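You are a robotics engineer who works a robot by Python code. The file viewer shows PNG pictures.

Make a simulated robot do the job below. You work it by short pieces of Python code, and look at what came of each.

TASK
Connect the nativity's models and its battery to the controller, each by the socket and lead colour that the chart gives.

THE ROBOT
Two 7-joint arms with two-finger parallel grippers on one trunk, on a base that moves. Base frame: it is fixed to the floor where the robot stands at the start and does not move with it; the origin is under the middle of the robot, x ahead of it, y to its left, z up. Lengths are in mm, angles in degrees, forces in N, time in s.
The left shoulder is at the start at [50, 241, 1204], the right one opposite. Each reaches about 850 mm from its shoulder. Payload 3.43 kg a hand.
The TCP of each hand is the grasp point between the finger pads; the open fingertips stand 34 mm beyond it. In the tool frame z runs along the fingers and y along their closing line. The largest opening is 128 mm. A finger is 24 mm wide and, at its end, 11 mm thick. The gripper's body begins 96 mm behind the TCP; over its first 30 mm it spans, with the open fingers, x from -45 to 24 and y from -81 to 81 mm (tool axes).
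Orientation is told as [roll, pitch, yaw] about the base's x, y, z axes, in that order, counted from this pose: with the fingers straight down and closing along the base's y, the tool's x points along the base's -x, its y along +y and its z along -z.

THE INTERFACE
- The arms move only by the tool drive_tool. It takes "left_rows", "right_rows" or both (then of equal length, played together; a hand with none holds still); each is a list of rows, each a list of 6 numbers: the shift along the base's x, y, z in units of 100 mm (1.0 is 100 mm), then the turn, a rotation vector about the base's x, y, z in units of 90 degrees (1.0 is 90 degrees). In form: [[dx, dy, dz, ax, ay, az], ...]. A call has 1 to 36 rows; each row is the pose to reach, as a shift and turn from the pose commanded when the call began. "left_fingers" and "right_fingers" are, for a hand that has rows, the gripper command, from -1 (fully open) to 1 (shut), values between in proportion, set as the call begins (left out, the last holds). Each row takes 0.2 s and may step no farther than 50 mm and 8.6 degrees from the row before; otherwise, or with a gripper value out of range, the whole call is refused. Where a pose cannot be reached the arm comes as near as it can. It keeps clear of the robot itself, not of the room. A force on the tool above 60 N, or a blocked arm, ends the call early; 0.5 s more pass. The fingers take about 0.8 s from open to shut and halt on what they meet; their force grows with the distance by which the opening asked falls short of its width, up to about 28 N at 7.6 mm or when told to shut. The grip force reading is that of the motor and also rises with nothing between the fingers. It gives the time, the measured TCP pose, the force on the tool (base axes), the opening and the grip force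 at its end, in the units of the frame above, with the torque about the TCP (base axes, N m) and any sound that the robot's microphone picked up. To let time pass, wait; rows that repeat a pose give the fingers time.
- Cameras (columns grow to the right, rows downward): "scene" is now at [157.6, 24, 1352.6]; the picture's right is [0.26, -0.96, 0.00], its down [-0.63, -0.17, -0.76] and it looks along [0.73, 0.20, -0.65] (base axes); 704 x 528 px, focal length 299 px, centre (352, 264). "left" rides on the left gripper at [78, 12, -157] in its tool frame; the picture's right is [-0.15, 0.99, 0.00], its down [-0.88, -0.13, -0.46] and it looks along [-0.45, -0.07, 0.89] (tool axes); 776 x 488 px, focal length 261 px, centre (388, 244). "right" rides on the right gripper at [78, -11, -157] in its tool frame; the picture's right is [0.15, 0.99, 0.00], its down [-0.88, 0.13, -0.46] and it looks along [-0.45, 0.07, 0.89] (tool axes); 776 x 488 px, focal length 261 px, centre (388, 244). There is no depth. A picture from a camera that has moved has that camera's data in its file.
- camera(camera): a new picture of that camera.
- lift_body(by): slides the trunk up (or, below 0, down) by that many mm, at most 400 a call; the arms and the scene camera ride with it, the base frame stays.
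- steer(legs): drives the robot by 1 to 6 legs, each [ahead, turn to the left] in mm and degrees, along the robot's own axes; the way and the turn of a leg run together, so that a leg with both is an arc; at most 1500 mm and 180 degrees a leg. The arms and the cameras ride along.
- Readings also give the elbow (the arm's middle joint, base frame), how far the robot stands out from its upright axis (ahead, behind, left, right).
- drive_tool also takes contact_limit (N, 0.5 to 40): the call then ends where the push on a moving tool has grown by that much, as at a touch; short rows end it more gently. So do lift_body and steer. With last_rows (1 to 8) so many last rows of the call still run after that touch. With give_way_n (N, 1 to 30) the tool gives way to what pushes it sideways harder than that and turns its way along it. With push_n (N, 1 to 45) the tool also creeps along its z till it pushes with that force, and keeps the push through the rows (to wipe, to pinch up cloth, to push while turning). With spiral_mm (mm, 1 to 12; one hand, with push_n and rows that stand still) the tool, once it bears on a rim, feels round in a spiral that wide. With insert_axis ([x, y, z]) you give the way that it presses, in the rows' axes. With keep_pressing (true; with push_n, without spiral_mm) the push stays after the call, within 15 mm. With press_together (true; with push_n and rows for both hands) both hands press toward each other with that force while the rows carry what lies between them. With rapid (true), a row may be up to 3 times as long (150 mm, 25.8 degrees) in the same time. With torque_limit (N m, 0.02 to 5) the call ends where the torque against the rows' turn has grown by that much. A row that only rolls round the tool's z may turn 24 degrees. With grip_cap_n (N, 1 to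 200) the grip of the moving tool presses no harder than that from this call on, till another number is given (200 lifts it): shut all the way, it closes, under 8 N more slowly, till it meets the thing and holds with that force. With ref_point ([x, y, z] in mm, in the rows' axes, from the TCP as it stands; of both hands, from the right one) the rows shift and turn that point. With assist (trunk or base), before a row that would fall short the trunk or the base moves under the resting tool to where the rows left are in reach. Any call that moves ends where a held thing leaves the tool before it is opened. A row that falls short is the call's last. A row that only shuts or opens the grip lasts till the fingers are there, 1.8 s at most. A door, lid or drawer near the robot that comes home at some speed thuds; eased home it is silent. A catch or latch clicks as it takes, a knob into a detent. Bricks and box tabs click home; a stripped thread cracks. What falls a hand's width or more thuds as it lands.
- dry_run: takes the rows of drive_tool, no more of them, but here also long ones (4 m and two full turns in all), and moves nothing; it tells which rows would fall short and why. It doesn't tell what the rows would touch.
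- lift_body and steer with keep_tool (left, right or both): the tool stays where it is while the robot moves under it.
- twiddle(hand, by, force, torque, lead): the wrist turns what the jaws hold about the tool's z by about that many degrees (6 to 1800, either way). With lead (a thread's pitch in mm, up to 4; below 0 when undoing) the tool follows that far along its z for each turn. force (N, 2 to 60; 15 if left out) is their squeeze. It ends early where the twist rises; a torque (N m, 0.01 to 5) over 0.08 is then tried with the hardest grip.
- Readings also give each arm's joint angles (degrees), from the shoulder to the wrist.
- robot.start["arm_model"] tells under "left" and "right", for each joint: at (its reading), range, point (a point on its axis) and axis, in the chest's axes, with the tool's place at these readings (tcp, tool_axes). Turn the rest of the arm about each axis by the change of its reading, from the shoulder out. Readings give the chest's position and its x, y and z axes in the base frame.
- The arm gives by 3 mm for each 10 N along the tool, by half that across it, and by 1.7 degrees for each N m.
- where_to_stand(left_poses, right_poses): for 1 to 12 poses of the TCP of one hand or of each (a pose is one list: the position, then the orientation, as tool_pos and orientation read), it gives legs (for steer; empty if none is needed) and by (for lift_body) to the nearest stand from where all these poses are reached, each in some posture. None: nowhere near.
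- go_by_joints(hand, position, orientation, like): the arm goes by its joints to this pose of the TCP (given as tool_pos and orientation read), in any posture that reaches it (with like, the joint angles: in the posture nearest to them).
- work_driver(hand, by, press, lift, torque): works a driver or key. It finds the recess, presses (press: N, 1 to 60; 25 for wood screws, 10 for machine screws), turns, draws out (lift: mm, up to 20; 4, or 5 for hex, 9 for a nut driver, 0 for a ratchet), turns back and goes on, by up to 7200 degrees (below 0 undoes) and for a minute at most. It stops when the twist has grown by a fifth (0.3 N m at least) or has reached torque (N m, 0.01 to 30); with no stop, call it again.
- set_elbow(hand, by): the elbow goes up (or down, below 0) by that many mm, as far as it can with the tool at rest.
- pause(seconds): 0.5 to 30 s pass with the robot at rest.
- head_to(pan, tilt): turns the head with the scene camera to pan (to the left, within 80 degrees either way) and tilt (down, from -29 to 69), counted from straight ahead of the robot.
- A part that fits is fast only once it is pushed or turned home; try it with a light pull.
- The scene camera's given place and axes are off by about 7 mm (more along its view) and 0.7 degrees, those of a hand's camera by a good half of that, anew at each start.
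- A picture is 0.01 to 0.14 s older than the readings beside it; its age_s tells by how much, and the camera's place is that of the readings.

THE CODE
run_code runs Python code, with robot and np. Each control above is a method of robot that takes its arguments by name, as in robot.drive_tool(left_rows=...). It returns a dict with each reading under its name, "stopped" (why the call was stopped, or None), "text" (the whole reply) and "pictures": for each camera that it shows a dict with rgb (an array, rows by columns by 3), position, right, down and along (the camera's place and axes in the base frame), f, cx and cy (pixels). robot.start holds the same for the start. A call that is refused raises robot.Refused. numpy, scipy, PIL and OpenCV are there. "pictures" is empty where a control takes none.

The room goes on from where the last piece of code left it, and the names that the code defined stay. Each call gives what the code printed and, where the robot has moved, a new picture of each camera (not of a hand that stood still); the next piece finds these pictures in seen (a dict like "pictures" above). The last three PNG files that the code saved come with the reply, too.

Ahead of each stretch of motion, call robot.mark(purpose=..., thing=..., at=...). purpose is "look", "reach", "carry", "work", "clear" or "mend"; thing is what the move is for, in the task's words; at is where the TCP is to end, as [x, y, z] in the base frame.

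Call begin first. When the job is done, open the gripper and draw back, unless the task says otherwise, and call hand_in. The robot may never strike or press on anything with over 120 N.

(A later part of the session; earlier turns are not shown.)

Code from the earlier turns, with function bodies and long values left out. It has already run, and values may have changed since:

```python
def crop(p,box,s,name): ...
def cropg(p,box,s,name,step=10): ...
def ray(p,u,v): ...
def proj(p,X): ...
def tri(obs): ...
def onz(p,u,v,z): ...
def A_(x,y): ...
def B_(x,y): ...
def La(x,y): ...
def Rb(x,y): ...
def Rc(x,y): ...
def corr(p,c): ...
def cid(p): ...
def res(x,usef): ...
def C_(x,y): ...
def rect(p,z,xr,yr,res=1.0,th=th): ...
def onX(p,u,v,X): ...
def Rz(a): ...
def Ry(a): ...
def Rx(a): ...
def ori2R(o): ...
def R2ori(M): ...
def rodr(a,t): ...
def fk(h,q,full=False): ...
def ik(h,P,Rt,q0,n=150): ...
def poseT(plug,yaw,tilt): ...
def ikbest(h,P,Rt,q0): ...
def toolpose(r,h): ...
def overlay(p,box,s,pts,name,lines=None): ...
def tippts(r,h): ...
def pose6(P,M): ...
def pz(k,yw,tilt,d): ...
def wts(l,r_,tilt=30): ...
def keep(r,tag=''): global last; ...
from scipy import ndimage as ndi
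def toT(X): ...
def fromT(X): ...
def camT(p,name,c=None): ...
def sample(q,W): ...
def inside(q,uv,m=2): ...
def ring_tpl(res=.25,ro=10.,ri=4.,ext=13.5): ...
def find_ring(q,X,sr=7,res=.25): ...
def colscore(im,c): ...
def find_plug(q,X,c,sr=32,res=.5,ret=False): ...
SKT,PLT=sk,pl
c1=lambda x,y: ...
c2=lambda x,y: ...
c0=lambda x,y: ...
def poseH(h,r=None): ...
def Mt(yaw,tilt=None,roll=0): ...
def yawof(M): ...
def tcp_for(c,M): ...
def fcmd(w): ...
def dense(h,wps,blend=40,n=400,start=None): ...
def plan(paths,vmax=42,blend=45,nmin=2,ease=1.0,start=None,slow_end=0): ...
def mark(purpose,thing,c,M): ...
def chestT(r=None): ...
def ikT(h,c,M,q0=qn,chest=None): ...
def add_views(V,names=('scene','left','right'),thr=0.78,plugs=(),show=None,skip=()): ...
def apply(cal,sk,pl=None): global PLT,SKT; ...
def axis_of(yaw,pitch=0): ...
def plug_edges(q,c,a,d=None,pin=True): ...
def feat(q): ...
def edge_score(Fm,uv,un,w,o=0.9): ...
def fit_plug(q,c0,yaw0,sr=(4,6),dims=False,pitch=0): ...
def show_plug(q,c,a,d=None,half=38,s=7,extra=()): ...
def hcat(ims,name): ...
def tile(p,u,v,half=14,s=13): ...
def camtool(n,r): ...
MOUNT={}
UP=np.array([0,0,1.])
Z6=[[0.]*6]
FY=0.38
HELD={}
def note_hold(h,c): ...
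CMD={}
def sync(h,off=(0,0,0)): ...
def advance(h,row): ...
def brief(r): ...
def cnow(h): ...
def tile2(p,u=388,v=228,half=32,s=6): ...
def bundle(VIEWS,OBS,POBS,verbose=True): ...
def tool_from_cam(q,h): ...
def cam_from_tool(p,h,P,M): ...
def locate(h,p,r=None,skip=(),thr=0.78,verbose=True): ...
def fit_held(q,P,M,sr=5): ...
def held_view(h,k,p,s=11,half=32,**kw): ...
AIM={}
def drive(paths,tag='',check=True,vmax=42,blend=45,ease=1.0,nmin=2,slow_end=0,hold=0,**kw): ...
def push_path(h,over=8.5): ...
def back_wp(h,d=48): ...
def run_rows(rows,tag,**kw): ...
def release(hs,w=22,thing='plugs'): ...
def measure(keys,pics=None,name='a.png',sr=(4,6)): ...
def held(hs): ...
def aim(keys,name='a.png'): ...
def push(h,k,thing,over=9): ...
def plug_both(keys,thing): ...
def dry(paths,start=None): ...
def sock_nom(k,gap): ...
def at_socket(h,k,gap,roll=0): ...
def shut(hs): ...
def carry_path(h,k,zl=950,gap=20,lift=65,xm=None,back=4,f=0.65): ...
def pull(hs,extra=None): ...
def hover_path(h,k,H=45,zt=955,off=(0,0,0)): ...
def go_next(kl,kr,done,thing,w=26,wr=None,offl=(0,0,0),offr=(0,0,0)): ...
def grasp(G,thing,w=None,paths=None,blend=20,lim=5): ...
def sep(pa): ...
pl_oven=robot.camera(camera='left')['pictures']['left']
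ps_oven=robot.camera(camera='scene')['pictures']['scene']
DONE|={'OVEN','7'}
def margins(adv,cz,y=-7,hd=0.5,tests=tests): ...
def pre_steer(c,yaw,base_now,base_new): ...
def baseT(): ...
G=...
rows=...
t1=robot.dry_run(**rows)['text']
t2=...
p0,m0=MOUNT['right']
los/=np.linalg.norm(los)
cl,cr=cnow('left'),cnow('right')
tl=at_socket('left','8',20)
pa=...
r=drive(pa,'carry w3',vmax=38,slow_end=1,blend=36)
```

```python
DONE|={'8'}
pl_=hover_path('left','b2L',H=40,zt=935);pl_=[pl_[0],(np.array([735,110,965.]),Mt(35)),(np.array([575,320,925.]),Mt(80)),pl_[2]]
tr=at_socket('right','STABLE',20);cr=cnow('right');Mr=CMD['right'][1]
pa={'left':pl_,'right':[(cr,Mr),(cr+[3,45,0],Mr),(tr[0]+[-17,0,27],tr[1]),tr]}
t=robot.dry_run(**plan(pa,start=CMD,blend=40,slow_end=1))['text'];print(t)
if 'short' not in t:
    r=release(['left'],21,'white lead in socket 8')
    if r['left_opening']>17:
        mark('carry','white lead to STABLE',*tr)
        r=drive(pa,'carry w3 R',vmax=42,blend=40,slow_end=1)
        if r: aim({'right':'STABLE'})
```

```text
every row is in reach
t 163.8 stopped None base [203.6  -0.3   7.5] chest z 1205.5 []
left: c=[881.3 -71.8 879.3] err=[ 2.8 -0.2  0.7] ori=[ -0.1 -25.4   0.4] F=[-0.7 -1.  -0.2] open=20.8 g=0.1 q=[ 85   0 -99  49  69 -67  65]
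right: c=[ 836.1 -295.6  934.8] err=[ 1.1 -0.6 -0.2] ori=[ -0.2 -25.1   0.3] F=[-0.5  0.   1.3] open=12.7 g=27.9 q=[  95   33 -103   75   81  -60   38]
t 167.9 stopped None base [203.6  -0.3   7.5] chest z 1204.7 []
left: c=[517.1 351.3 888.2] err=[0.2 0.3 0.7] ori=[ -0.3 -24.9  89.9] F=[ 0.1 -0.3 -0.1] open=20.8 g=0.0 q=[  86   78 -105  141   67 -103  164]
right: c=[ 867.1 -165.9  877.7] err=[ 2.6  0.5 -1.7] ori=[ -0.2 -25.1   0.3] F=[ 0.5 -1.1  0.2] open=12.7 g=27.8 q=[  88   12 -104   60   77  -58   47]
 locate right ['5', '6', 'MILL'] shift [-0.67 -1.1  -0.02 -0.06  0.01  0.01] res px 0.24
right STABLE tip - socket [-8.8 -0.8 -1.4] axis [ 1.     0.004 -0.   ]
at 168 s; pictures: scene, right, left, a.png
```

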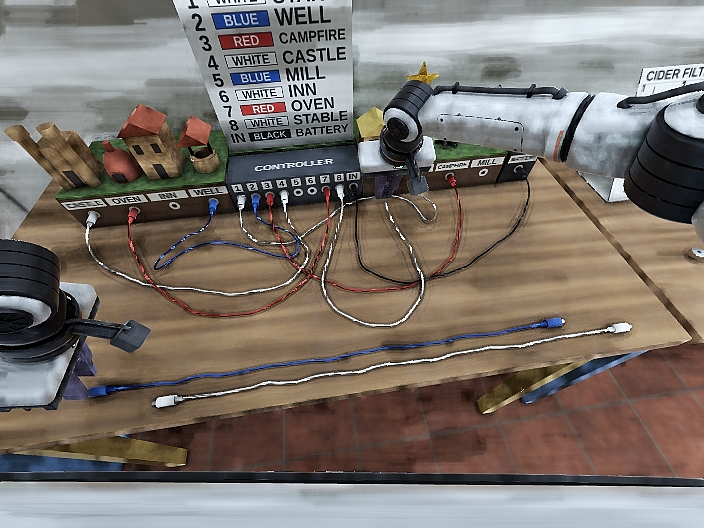

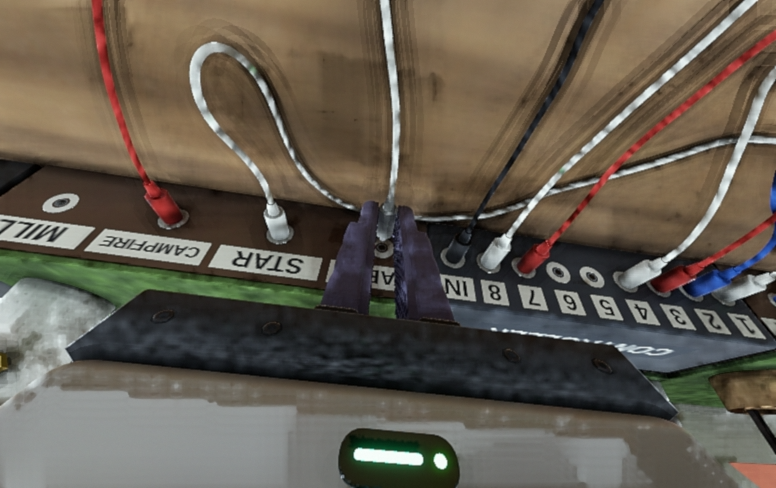

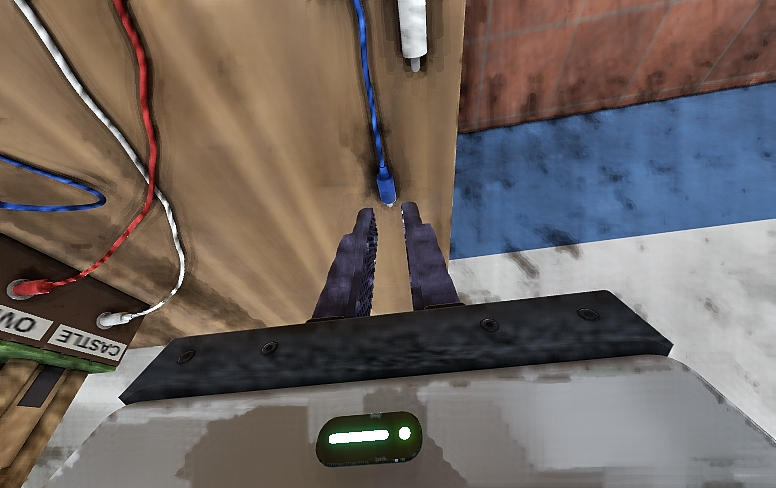

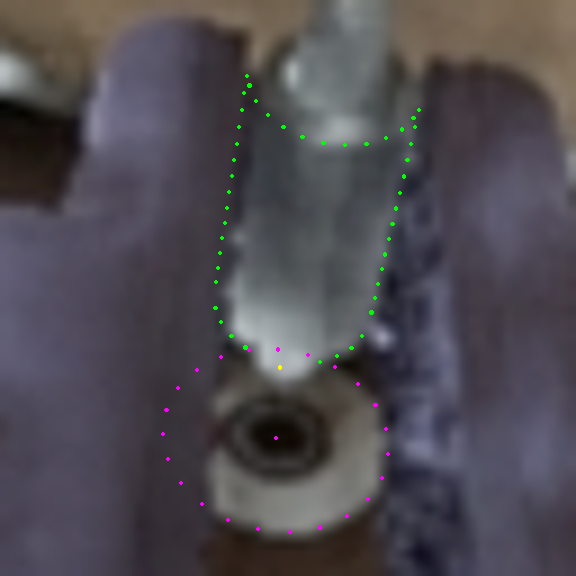

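```python
ok=plug_both({'right':'STABLE'},'white lead')
```

```text
t 169.8 stopped None base [203.5  -0.3   7.5] chest z 1206.3 ['heard: snap']
left: c=[515.7 350.4 889. ] err=[-1.3 -0.6  1.5] ori=[ -0.4 -24.9  89.9] F=[ 0.7 -0.2 -0.4] open=20.8 g=0.1 q=[  86   78 -105  141   67 -103  164]
right: c=[ 886.1 -164.9  879.8] err=[-5.7  0.5 -1.1] ori=[ -0.3 -24.3   0.3] F=[-13.1  -1.4   1.3] open=12.7 g=27.6 q=[  86    7 -102   49   80  -59   39]
== STABLE snap
t 170.9 stopped None base [ 2.037e+02 -2.000e-01  7.500e+00] chest z 1204.5 []
left: c=[516.9 351.2 887.6] err=[-0.   0.1  0.1] ori=[ -0.2 -24.9  89.9] F=[-0.3  0.1 -0.7] open=20.8 g=0.1 q=[  86   78 -105  141   67 -103  164]
right: c=[ 886.  -164.9  879.8] err=[ 4.1  0.7 -1.1] ori=[ -0.1 -25.3   0.3] F=[ 7.4  0.4 -4.2] open=12.7 g=27.6 q=[  87    9 -102   53   78  -58   42]
right mean force [ 6.4  0.2 -3.4]
 locate right ['5', '6', 'MILL'] shift [ 0.27 -1.01 -0.85 -0.06  0.    0.01] res px 0.08
right STABLE tip - socket [11.  -0.1 -0.7] axis [1.    0.005 0.004]
at 171 s; pictures: scene, right, a.png
```

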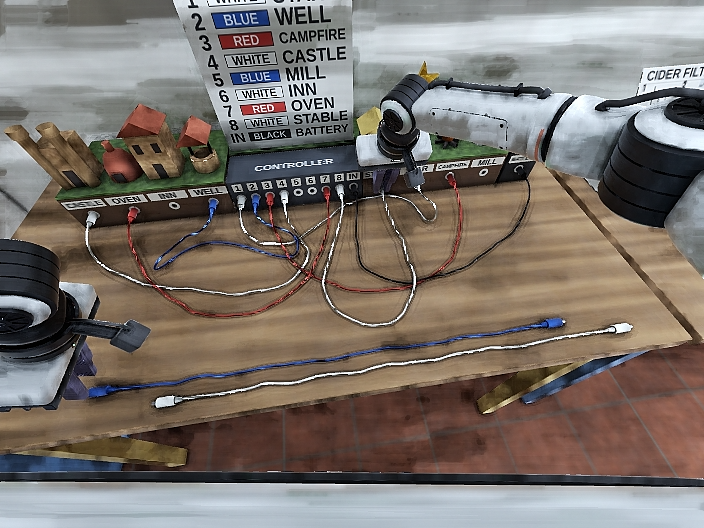

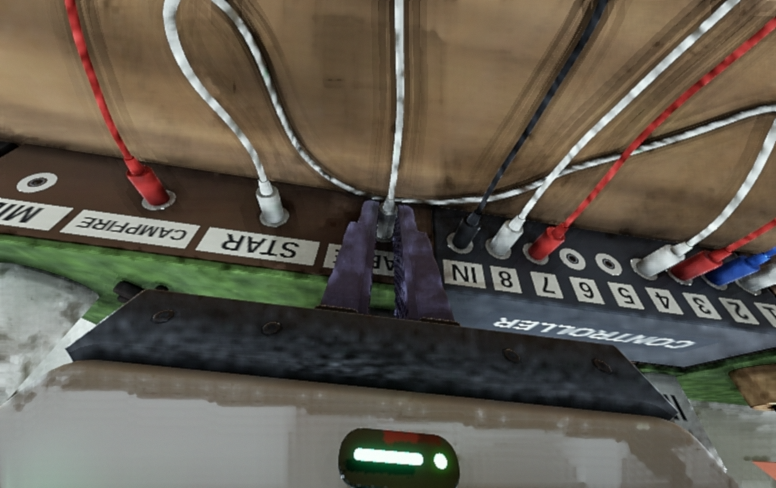

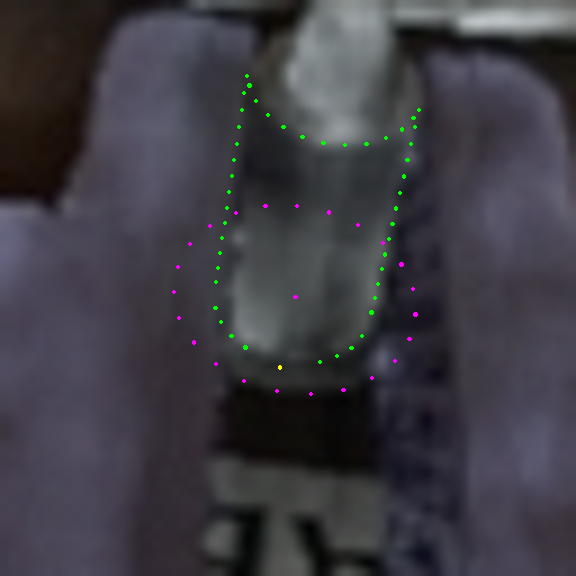

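```python
DONE|={'STABLE'}
pr_=hover_path('right','b2R',H=40,zt=945)
t=robot.dry_run(**plan({'right':pr_},start=CMD,blend=40))['text'];print(t)
if 'short' not in t:
    r=release(['right'],22,'white lead in STABLE')
    if r['right_opening']>17:
        mark('reach','blue lead for 5 - MILL',*pr_[-1])
        r=drive({'right':pr_},'hover',vmax=40,blend=40)
        if r:
            G=measure({'left':'b2L','right':'b2R'})
            q,P,M=locate('right',robot.camera(camera='right')['pictures']['right'],thr=.74);g=q['rgb'].astype(float).min(2)
            for v in range(160,200,8):
                w=np.clip(g[v,335:375]-150,0,None);u=335+(w*np.arange(40)).sum()/max(w.sum(),1);print(v,round(u,1),(onz(q,u,v,842.5)-G['right'][0]).round(1))
```

```text
every row is in reach
t 172.8 stopped None base [203.6  -0.3   7.5] chest z 1205.2 []
left: c=[516.2 350.2 888.3] err=[-0.8 -0.8  0.8] ori=[ -0.3 -24.9  89.9] F=[-0.2  0.9  0. ] open=20.8 g=0.2 q=[  86   78 -105  141   67 -103  164]
right: c=[ 886.1 -164.7  879.9] err=[ 4.2  0.8 -1.1] ori=[ -0.1 -25.5   0.2] F=[ 0.1  0.3 -0.1] open=21.7 g=0.1 q=[  86    8 -102   52   78  -58   41]
t 176.4 stopped None base [203.5  -0.3   7.5] chest z 1207.1 []
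left: c=[516.1 350.5 888.1] err=[-0.8 -0.6  0.6] ori=[ -0.2 -24.9  89.8] F=[ 0.5 -0.5  0. ] open=20.8 g=0.1 q=[  86   77 -106  141   67 -102  164]
right: c=[ 523.9 -402.6  888.5] err=[1.8 0.  1. ] ori=[  0.2 -24.8 -90.2] F=[-0.3 -0.3 -0.8] open=21.7 g=0.1 q=[  96   58 -113  125   70  -95  150]
left b2L [517.1 351.  847.5] yaw 91.1 score 54 moved [ 0.2 -0.1  0. ] hand-cmd [-0.5 -0.8  0.4]
right b2R [ 522.5 -403.1  847.5] yaw -90.5 score 43 moved [ 0.4 -0.5  0. ] hand-cmd [ 0.7 -0.1  1.8]
160 359.3 [-26.5  15.4  -5. ]
168 358.5 [-26.7   7.6  -5. ]
176 358.7 [-26.2  -0.6  -5. ]
184 358.5 [-26.   -9.4  -5. ]
192 358.2 [-25.7 -18.7  -5. ]
at 176 s; pictures: scene, right, a.png
```

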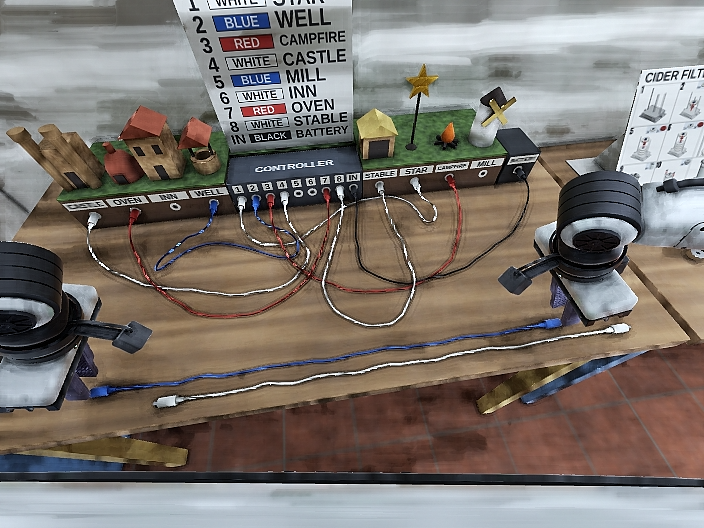

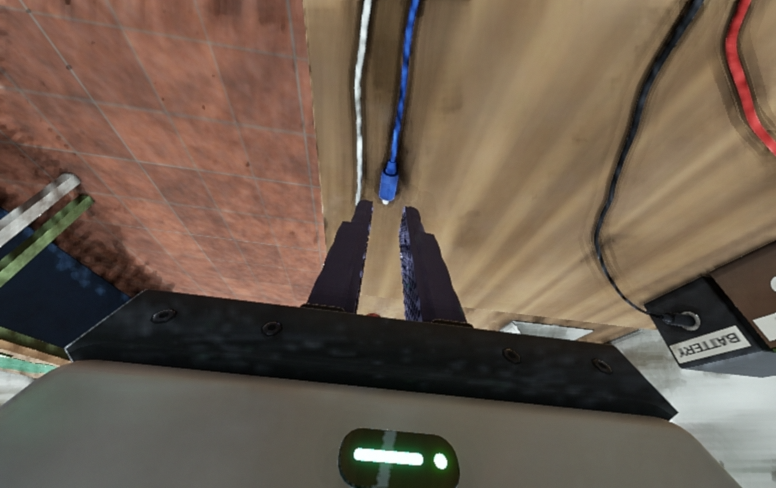

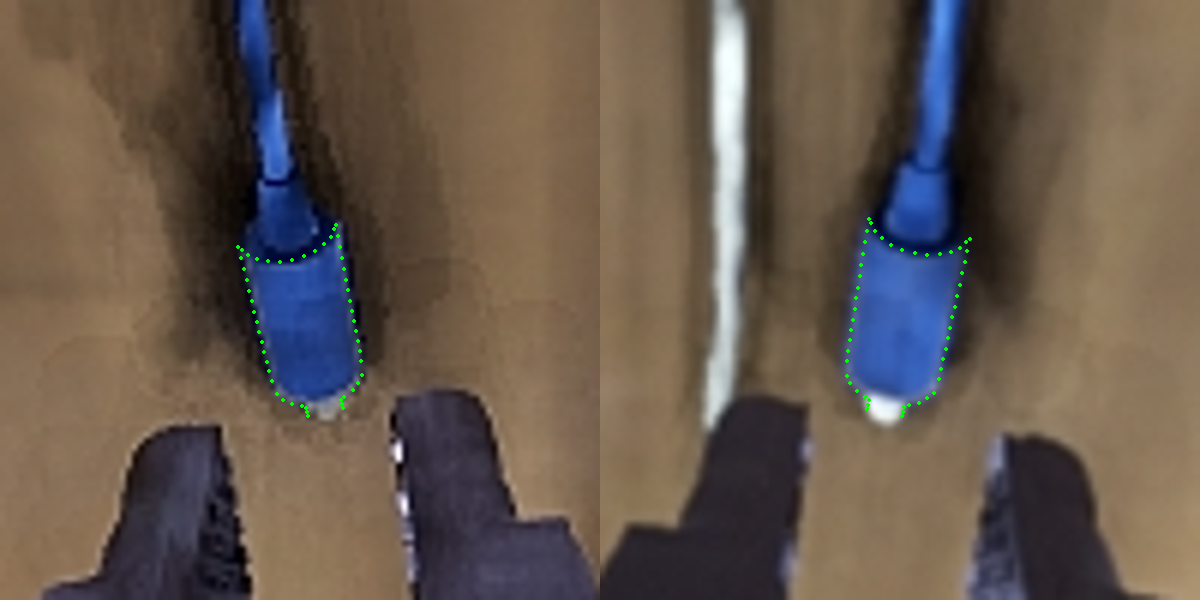

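```python
if grasp(G,'blue lead for 5 - MILL',lim=6,w={'left':26},paths={'left':[(0,0,18),(0,0.5,0)],'right':[(1,0,18),(1,0,0)]}): r=shut(['left','right'])
```

```text
t 178.4 stopped None base [203.6  -0.3   7.5] chest z 1206.9 []
left: c=[518.1 349.5 849.3] err=[ 0.7 -1.9  2.5] ori=[  0.  -25.   91.4] F=[ 0.1 -0.6 -0.7] open=25.7 g=0.0 q=[  80   74 -108  137   61  -98  167]
right: c=[ 525.  -402.1  846.9] err=[1.8 0.5 0.1] ori=[  0.2 -24.9 -90.6] F=[-0.7  0.3  4. ] open=21.7 g=0.5 q=[  90   56 -114  121   65  -91  152]
t 179.6 stopped None base [203.6  -0.3   7.5] chest z 1206.8 []
left: c=[517.7 349.4 848.1] err=[ 0.3 -2.   1.3] ori=[  0.  -25.   91.4] F=[ 0.7 -0.6  1. ] open=12.8 g=27.7 q=[  80   74 -108  137   61  -98  167]
right: c=[ 525.  -401.7  846.9] err=[1.8 0.8 0.1] ori=[  0.1 -24.9 -90.6] F=[-0.  -0.1  3.1] open=12.6 g=28.1 q=[  90   56 -114  122   65  -91  152]
left plug [517.9 352.2 847.5] hand c [517.9 348.7 847.6] held [-4.3 -0.  34. ]
right plug [ 524.5 -402.8  847.5] hand c [ 524.5 -401.3  847.2] held [-2.6 -0.  32.8]
at 180 s; pictures: scene, right, left, b.png
```

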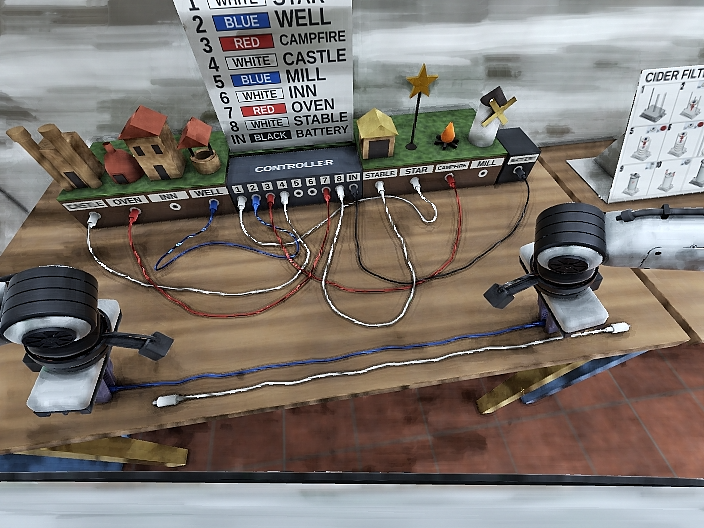

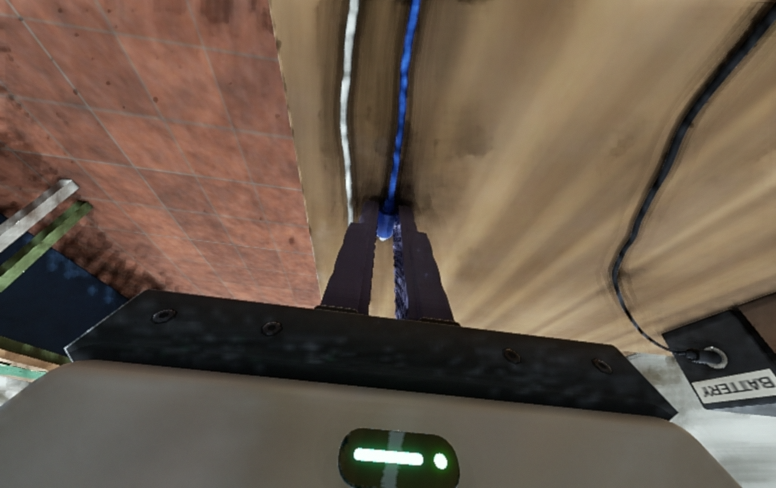

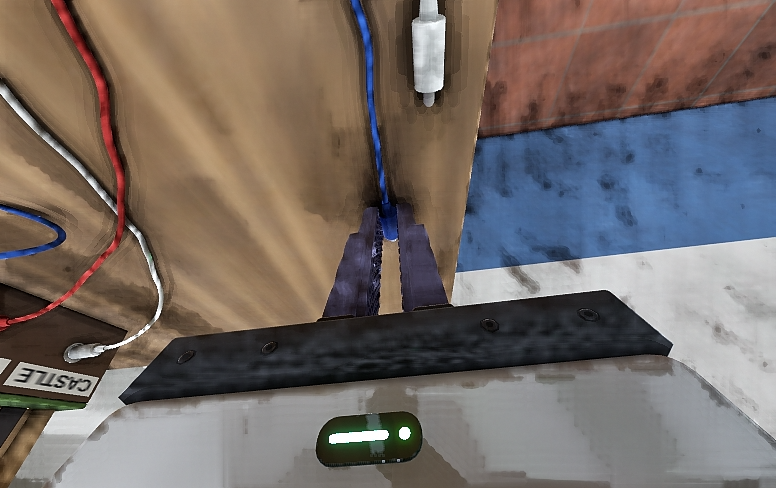

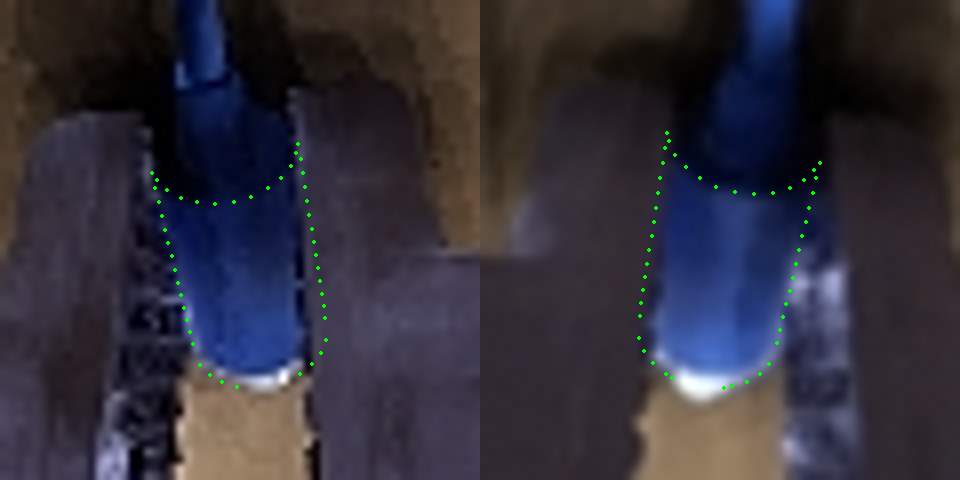

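```python
def los_fix(h,d):
    p0,m0=MOUNT[h];los=(HELD[h][0]-p0);los[1]=0;los/=np.linalg.norm(los);HELD[h]=(HELD[h][0]-los*d,HELD[h][1])
los_fix('right',1.0);los_fix('left',0.5)
cl,cr=cnow('left'),cnow('right');tl=at_socket('left','5',20);tr=at_socket('right','MILL',20)
pa={'left':[(cl+[25,-12,65],Mt(86)),(np.array([740,170,1000.]),Mt(40)),(tl[0]+[-17,0,32],Mt(FY)),tl],
    'right':[(cr+[25,8,65],Mt(-86)),(np.array([745,-420,1000.]),Mt(-40)),(tr[0]+[-17,0,32],Mt(FY)),tr]}
print(sep(pa))
mark('carry','blue lead to socket 5 and MILL',*tl)
r=drive(pa,'carry b2',vmax=38,slow_end=1,blend=36)
if r: aim({'left':'5','right':'MILL'})
```

```text
[750, 741, 728, 709, 690, 670, 651, 631, 612, 592, 569, 545, 521, 497, 472, 450, 445, 445]
t 183.9 stopped None base [203.5  -0.3   7.5] chest z 1207.2 []
left: c=[860.7  23.  879.8] err=[-0.1 -0.5 -0.3] ori=[ -0.2 -25.    0.6] F=[ 0.4 -0.5 -0.4] open=12.8 g=28.4 q=[ 85  20 -98  74  64 -69  70]
right: c=[ 868.1 -422.1  878.7] err=[ 2.  -0.4 -0.7] ori=[  0.1 -25.2   0.3] F=[-0.7 -0.5  0.5] open=12.6 g=28.0 q=[ 85  34 -98  49  91 -54   8]
 locate left ['INN'] shift [ 0.01 -0.12 -0.22 -0.03  0.   -0.  ] res px 0.01
left 5 tip - socket [-9.9 -1.2 -0.5] axis [ 1.     0.009 -0.   ]
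right MILL tip - socket [-8.7 -1.3 -0.2] axis [1.    0.007 0.004]
at 184 s; pictures: scene, right, left, a.png
```

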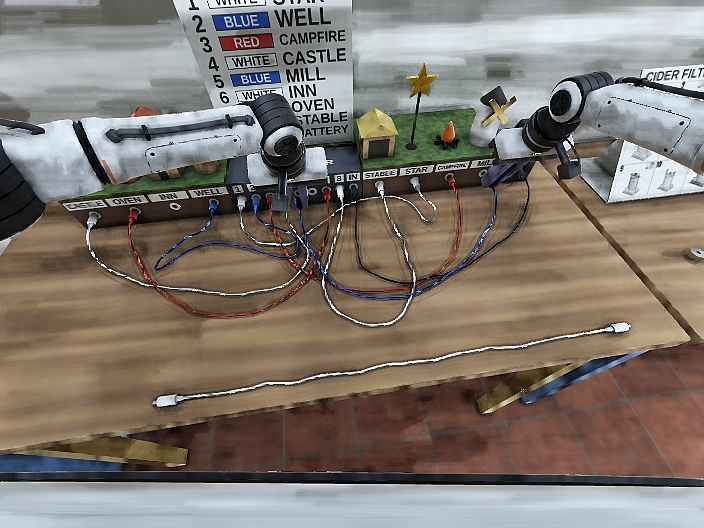

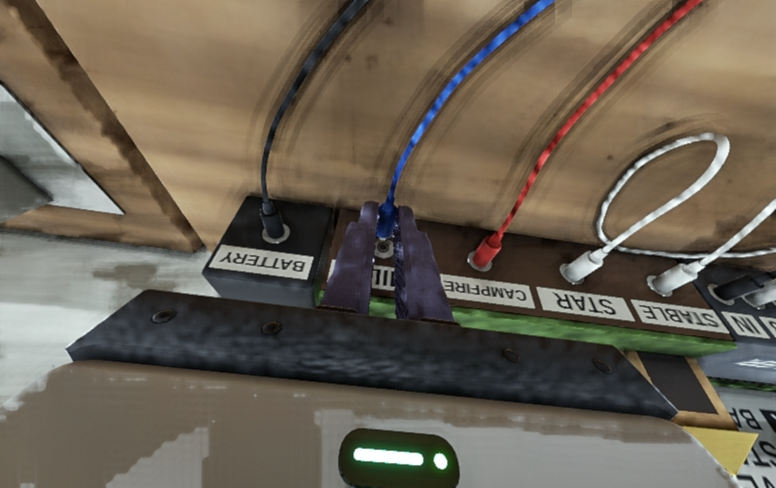

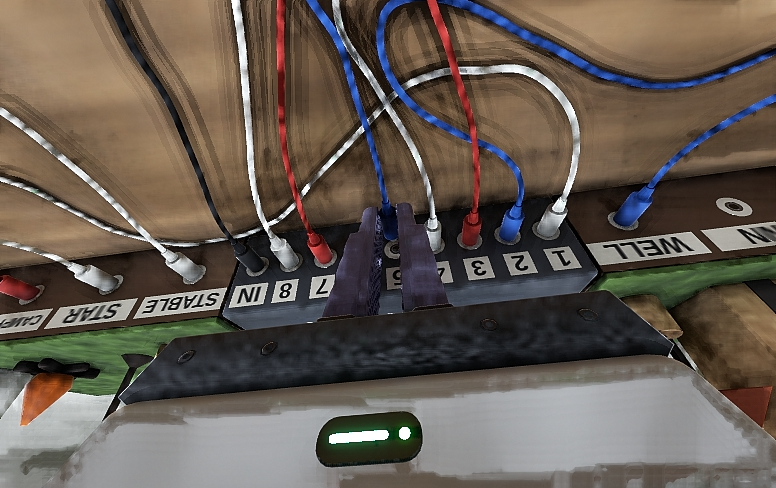

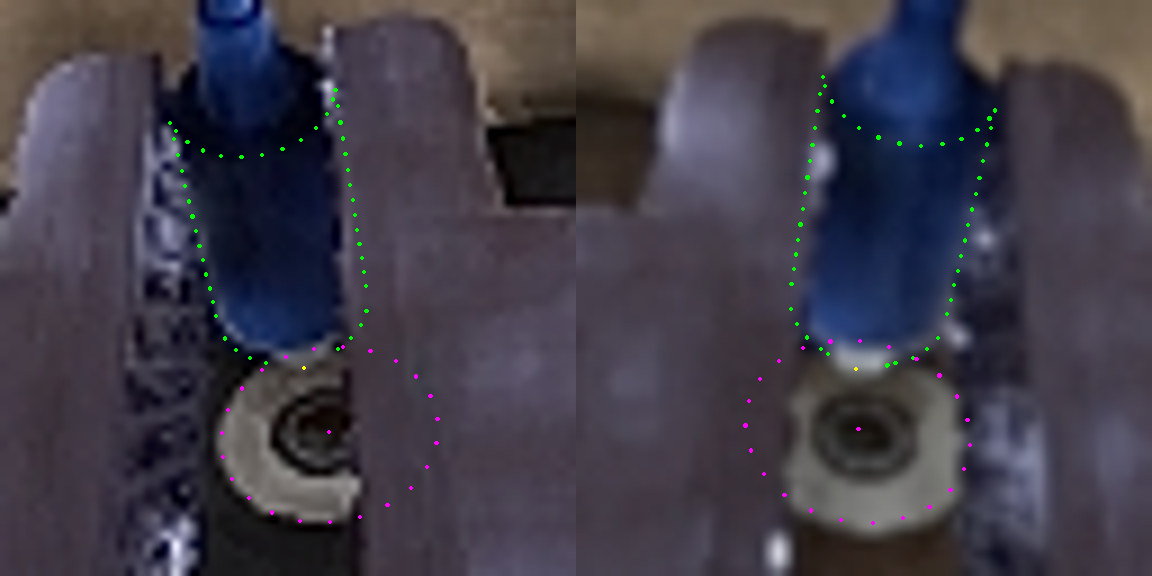

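```python
AIM['right']+=np.array([-0.9,-0.5,-0.6]);AIM['left']+=np.array([-0.8,0.3,0])
ok=plug_both({'left':'5','right':'MILL'},'blue lead')
```

```text
t 186.0 stopped None base [203.4  -0.3   7.5] chest z 1204.7 ['heard: snap']
left: c=[881.9  23.6 879.1] err=[-8.  -1.1 -1.5] ori=[  0.1 -23.8   0.5] F=[-15.2   2.4   3.2] open=12.8 g=28.3 q=[ 86  17 -98  65  69 -68  63]
right: c=[ 868.  -421.4  878.6] err=[ 1.9  0.3 -0.8] ori=[  0.  -25.2   0.3] F=[-0.   0.3  0. ] open=12.6 g=27.5 q=[ 85  34 -98  50  91 -54   8]
== 5 snap
t 188.2 stopped None base [203.5  -0.3   7.5] chest z 1203.4 ['heard: snap']
left: c=[882.   23.6 879. ] err=[-8.  -1.1 -1.6] ori=[  0.  -23.9   0.5] F=[-13.5   3.    1.3] open=12.8 g=27.4 q=[ 86  17 -98  65  69 -68  63]
right: c=[ 887.5 -422.1  880.2] err=[-6.8 -2.4  0.1] ori=[  0.  -24.1   0.3] F=[-17.3   1.    2. ] open=12.6 g=28.1 q=[ 84  25 -96  34  94 -57   0]
== MILL snap
t 189.4 stopped None base [203.7  -0.3   7.5] chest z 1207.5 []
left: c=[881.8  23.1 880. ] err=[ 2.8 -1.5 -0.6] ori=[ -0.1 -25.1   0.7] F=[ 3.9  0.2 -0.2] open=12.8 g=28.3 q=[ 86  18 -99  68  66 -67  66]
right: c=[ 886.2 -419.8  881.1] err=[ 2.9 -0.   1. ] ori=[ -0.1 -25.7   0.3] F=[ 5.3 -1.4  0.7] open=12.6 g=28.0 q=[ 84  29 -98  41  93 -54   4]
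left mean force [3.3 0.8 0.1]
right mean force [ 5.2 -2.4  0.5]
 locate left ['INN'] shift [-0.04 -0.03 -0.11 -0.01  0.    0.  ] res px 0.0
left 5 tip - socket [10.5 -0.5 -0.2] axis [1.    0.011 0.003]
right MILL tip - socket [9.6 0.9 1.6] axis [1.    0.004 0.013]
at 189 s; pictures: scene, right, left, a.png
```

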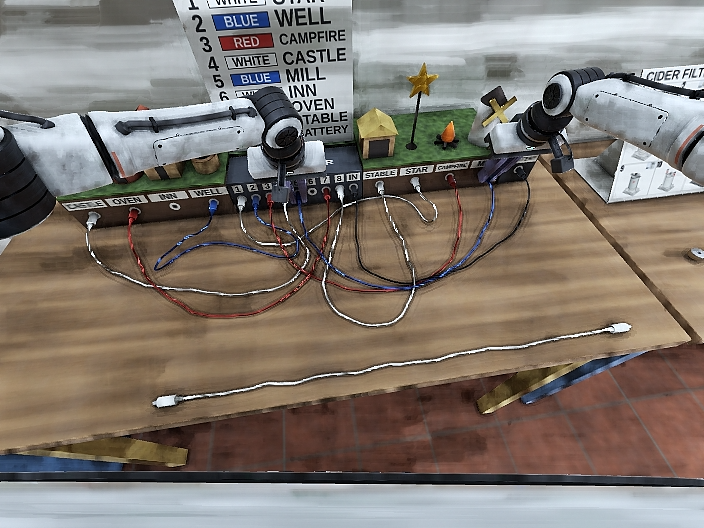

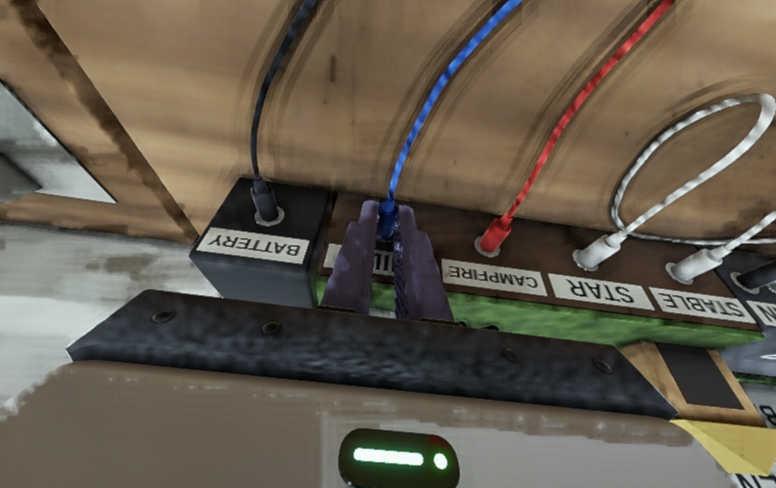

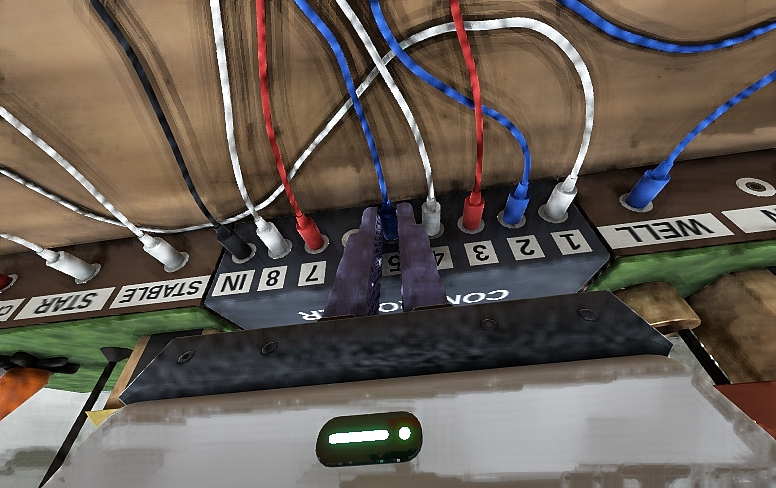

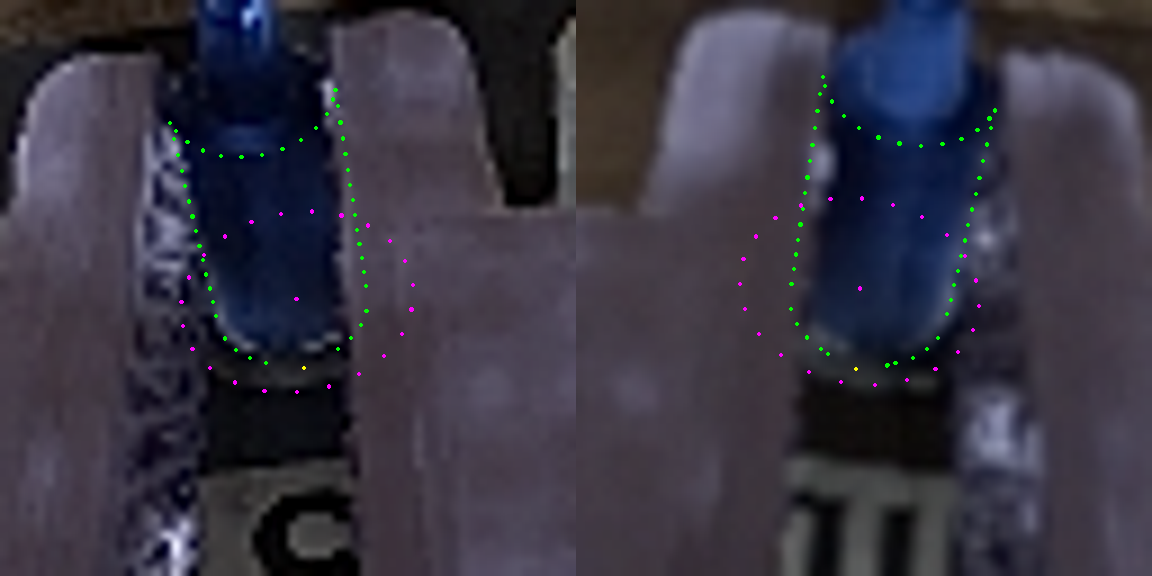

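```python
DONE|={'5','MILL'}
def leg_end(b,ahead,turn):
    hm=np.radians(b[2]+turn/2);return np.array([b[0]+ahead*np.cos(hm),b[1]+ahead*np.sin(hm),b[2]+turn])
b0=baseT();print(b0)
for ahead,turn in [(-30,16),(-35,15),(-40,14),(-45,13),(-35,17)]:
    b=leg_end(b0,ahead,turn);ch=(np.array([b[0],b[1],1204]),Rz(b[2]));o=[]
    for h,c,M in [('left',PLT['w1L'],Mt(90)),('left',PLT['w1L'],Mt(84)),('left',PLT['w1L']+UP*35,Mt(84)),('right',PLT['w1R'],Mt(-90)),('left',*sock_nom('INN',-10)),('right',*sock_nom('6',-10))]:
        q,mg=ikT(h,c,M,chest=ch);o.append(f'{mg:.0f}/{q[3]:.0f}')
    print(ahead,turn,b.round(0),o)
print(ikT('left',PLT['w1L'],Mt(84),chest=ch)[0].round(0))
```

```text
[203.69247178  -0.34196621  -8.7       ]
-30 16 [174.   0.   7.] ['1/121', '4/123', '2/125', '18/126', '34/36', '30/46']
-35 15 [169.   0.   6.] ['1/121', '4/123', '2/125', '20/124', '33/35', '26/41']
-40 14 [164.   1.   5.] ['1/120', '4/123', '3/125', '21/123', '33/35', '23/35']
-45 13 [159.   1.   4.] ['1/120', '4/123', '3/125', '23/121', '32/34', '18/26']
-35 17 [169.  -0.   8.] ['2/119', '5/121', '4/124', '19/125', '25/27', '31/46']
[  73.   31.  -96.  121.   64. -110.  167.]
at 189 s; pictures: none, as the robot has not moved
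```

```python
pa={'left':[back_wp('left',55),(np.array([735,90,975.]),Mt(30)),(np.array([600,150,935.]),Mt(63))],
    'right':[back_wp('right',55),(np.array([660,-490,975.]),Mt(-50)),(np.array([455,-560,935.]),Mt(-98))]}
t=robot.dry_run(**plan(pa,start=CMD))['text'];print(t)
if 'short' not in t:
    mark('clear','blue lead in 5 and MILL',*back_wp('left'))
    r=keep(robot.drive_tool(left_rows=Z6*2,right_rows=Z6*2,left_fingers=fcmd(21),right_fingers=fcmd(26)),'open');brief(r)
    if min(r['left_opening'],r['right_opening'])>18:
        mark('reach','white lead for 6 - INN',PLT['w1L']+UP*35,Mt(85))
        r=drive(pa,'toward w1',vmax=40,blend=40)
        if r and not r['stopped']:
            r=keep(robot.steer(legs=[[-32,16]]),'steer');brief(r);print(baseT())
```

```text
every row is in reach
t 191.2 stopped None base [203.5  -0.3   7.5] chest z 1207.3 []
left: c=[880.7  23.7 880.5] err=[ 1.7 -0.9 -0.1] ori=[  0.  -25.1   0.3] F=[ 0.8  0.3 -0.2] open=20.8 g=0.0 q=[ 85  18 -99  68  66 -67  66]
right: c=[ 885.9 -419.7  882. ] err=[ 2.7 -0.   1.8] ori=[ -0.1 -25.6   0.2] F=[-0.6  0.8  0.1] open=27.0 g=0.1 q=[ 84  29 -98  41  93 -54   4]
t 195.1 stopped None base [203.6  -0.3   7.5] chest z 1208.9 []
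left: c=[598.8 149.5 935.4] err=[-1.2 -0.5  0.4] ori=[  0.1 -25.1  63. ] F=[-1.   0.3  0. ] open=20.8 g=0.0 q=[  97   33 -103  124   82 -103  162]
right: c=[ 454.9 -560.7  934.1] err=[-0.1 -0.7 -0.9] ori=[  0.3 -24.8 -97.8] F=[-0.5 -0.3 -0.1] open=27.0 g=0.1 q=[ 104   90 -110  123   66  -98  122]
t 196.8 stopped None base [172.   -0.9  23.2] chest z 1209.0 []
left: c=[512.1 252.9 936. ] err=[-87.9 102.9   1. ] ori=[  0.  -25.1  78.6] F=[ 1.  -0.2 -0.1] open=20.8 g=0.0 q=[  97   33 -103  124   82 -103  162]
right: c=[ 566.4 -469.6  935.6] err=[111.4  90.4   0.6] ori=[  0.1 -25.  -82.3] F=[-0.   0.2  0.5] open=27.0 g=0.0 q=[ 104   90 -110  123   66  -98  123]
[171.97305671  -0.91529634   7.        ]
at 197 s; pictures: scene, right, left
```

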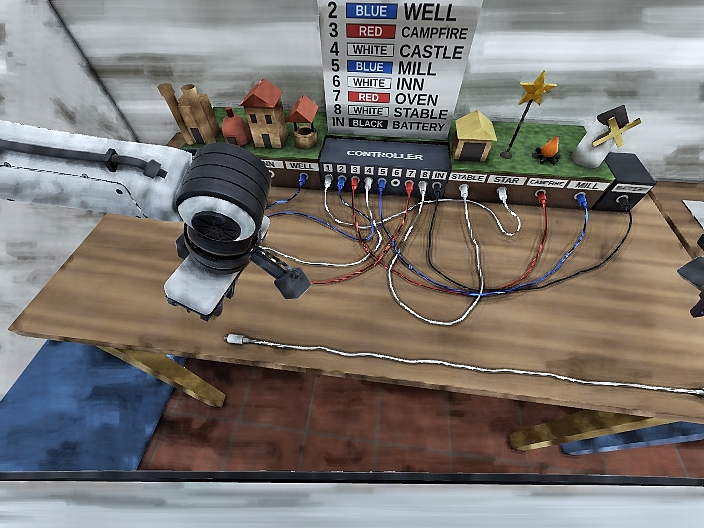

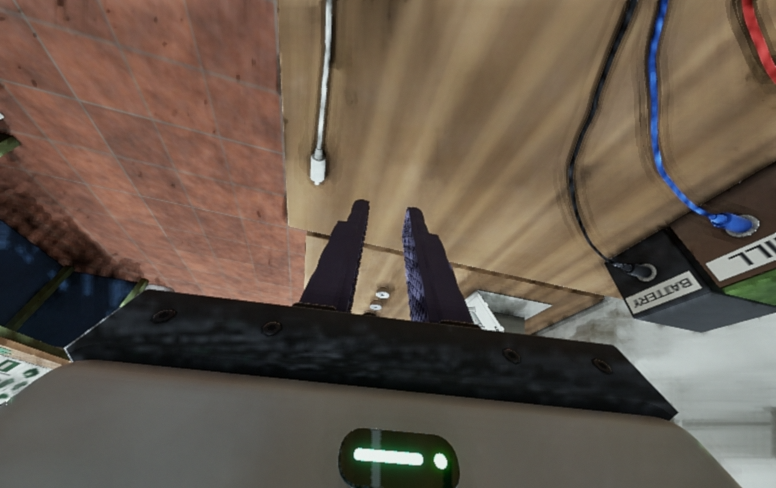

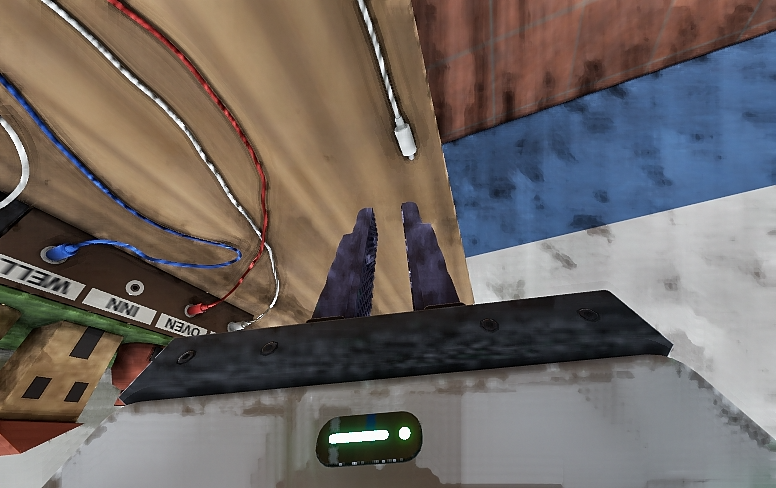

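```python
sync('left');sync('right')
for yw in(90,87,84):
    print(yw,robot.dry_run(**plan({'left':[(PLT['w1L']+UP*35,Mt(yw)),(PLT['w1L']-UP,Mt(yw))]},vmax=12,start=CMD))['text'])
print(robot.dry_run(**plan({'left':[(np.array([740,310,1010.]),Mt(35)),sock_nom('INN',30),sock_nom('INN',-11)],'right':[(np.array([740,-200,1010.]),Mt(-35)),sock_nom('6',30),sock_nom('6',-11)]},vmax=60,start=CMD))['text'])
qa=camT(pl_oven,'left');qb=camT(seen['left'],'left');qc=camT(ps_oven,'scene')
def bluemask(q):
    im=q['rgb'].astype(float);return ((im[...,2]-im[...,0])/(im[...,2]+im[...,0]+20)>0.25)
g=np.stack(np.meshgrid(np.arange(680,880,3.),np.arange(200,400,3.),np.arange(842,980,3.),indexing='ij'),-1).reshape(-1,3);okk=np.ones(len(g),bool)
for q in(qa,qb,qc):
    m=ndi.binary_dilation(bluemask(q),iterations=1);uv=np.round(proj(q,g)).astype(int);ins=(uv[:,0]>=0)&(uv[:,1]>=0)&(uv[:,0]<m.shape[1])&(uv[:,1]<m.shape[0])
    okk&=ins&m[uv[:,1].clip(0,m.shape[0]-1),uv[:,0].clip(0,m.shape[1]-1)]
b=g[okk]
for y in range(200,400,20):
    s_=b[(b[:,1]>=y)&(b[:,1]<y+20)]
    if len(s_):print(y,'X',s_[:,0].min(),s_[:,0].max(),'z',s_[:,2].min(),s_[:,2].max())
```

```text
90 every row is in reach
87 every row is in reach
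84 every row is in reach
every row is in reach
200 X 791.0 878.0 z 842.0 890.0
220 X 752.0 827.0 z 842.0 914.0
240 X 743.0 809.0 z 842.0 911.0
260 X 731.0 803.0 z 842.0 908.0
280 X 725.0 791.0 z 842.0 902.0
300 X 728.0 767.0 z 842.0 881.0
at 197 s; pictures: scene
```

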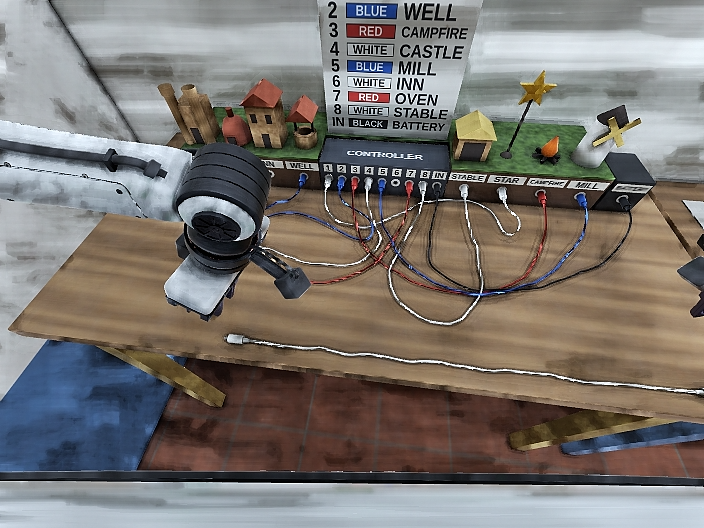

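```python
mark('reach','white lead for 6 - INN',PLT['w1L'],Mt(88))
r=drive({'left':[(PLT['w1L']+UP*35,Mt(88))],'right':[(PLT['w1R']+UP*35,Mt(-90))]},'hover',vmax=28,left_fingers=fcmd(26))
if r: G=measure({'left':'w1L','right':'w1R'})
```

```text
t 198.5 stopped None base [171.9  -0.9  23.2] chest z 1210.1 []
left: c=[486.7 241.2 881.7] err=[-0.2 -1.8 -0.8] ori=[  0.1 -25.2  87.9] F=[ 0.1 -0.7  1.3] open=25.9 g=0.1 q=[  78   32  -95  122   72 -111  172]
right: c=[ 496.6 -513.7  882.7] err=[ 0.5 -2.2  0.3] ori=[  0.  -25.1 -90.1] F=[-0.2 -0.1  0.6] open=27.0 g=0.1 q=[ 100  103 -116  127   57  -92  125]
left w1L [488.6 242.4 847.5] yaw 90.4 score 56 moved [ 1.7 -0.6  0. ] hand-cmd [ 0.6 -1.8 -0.7]
right w1R [ 497.8 -511.7  847.5] yaw -90.1 score 27 moved [ 1.8 -0.2  0. ] hand-cmd [ 0.4 -2.1 -0.3]
at 198 s; pictures: scene, right, left, a.png
```

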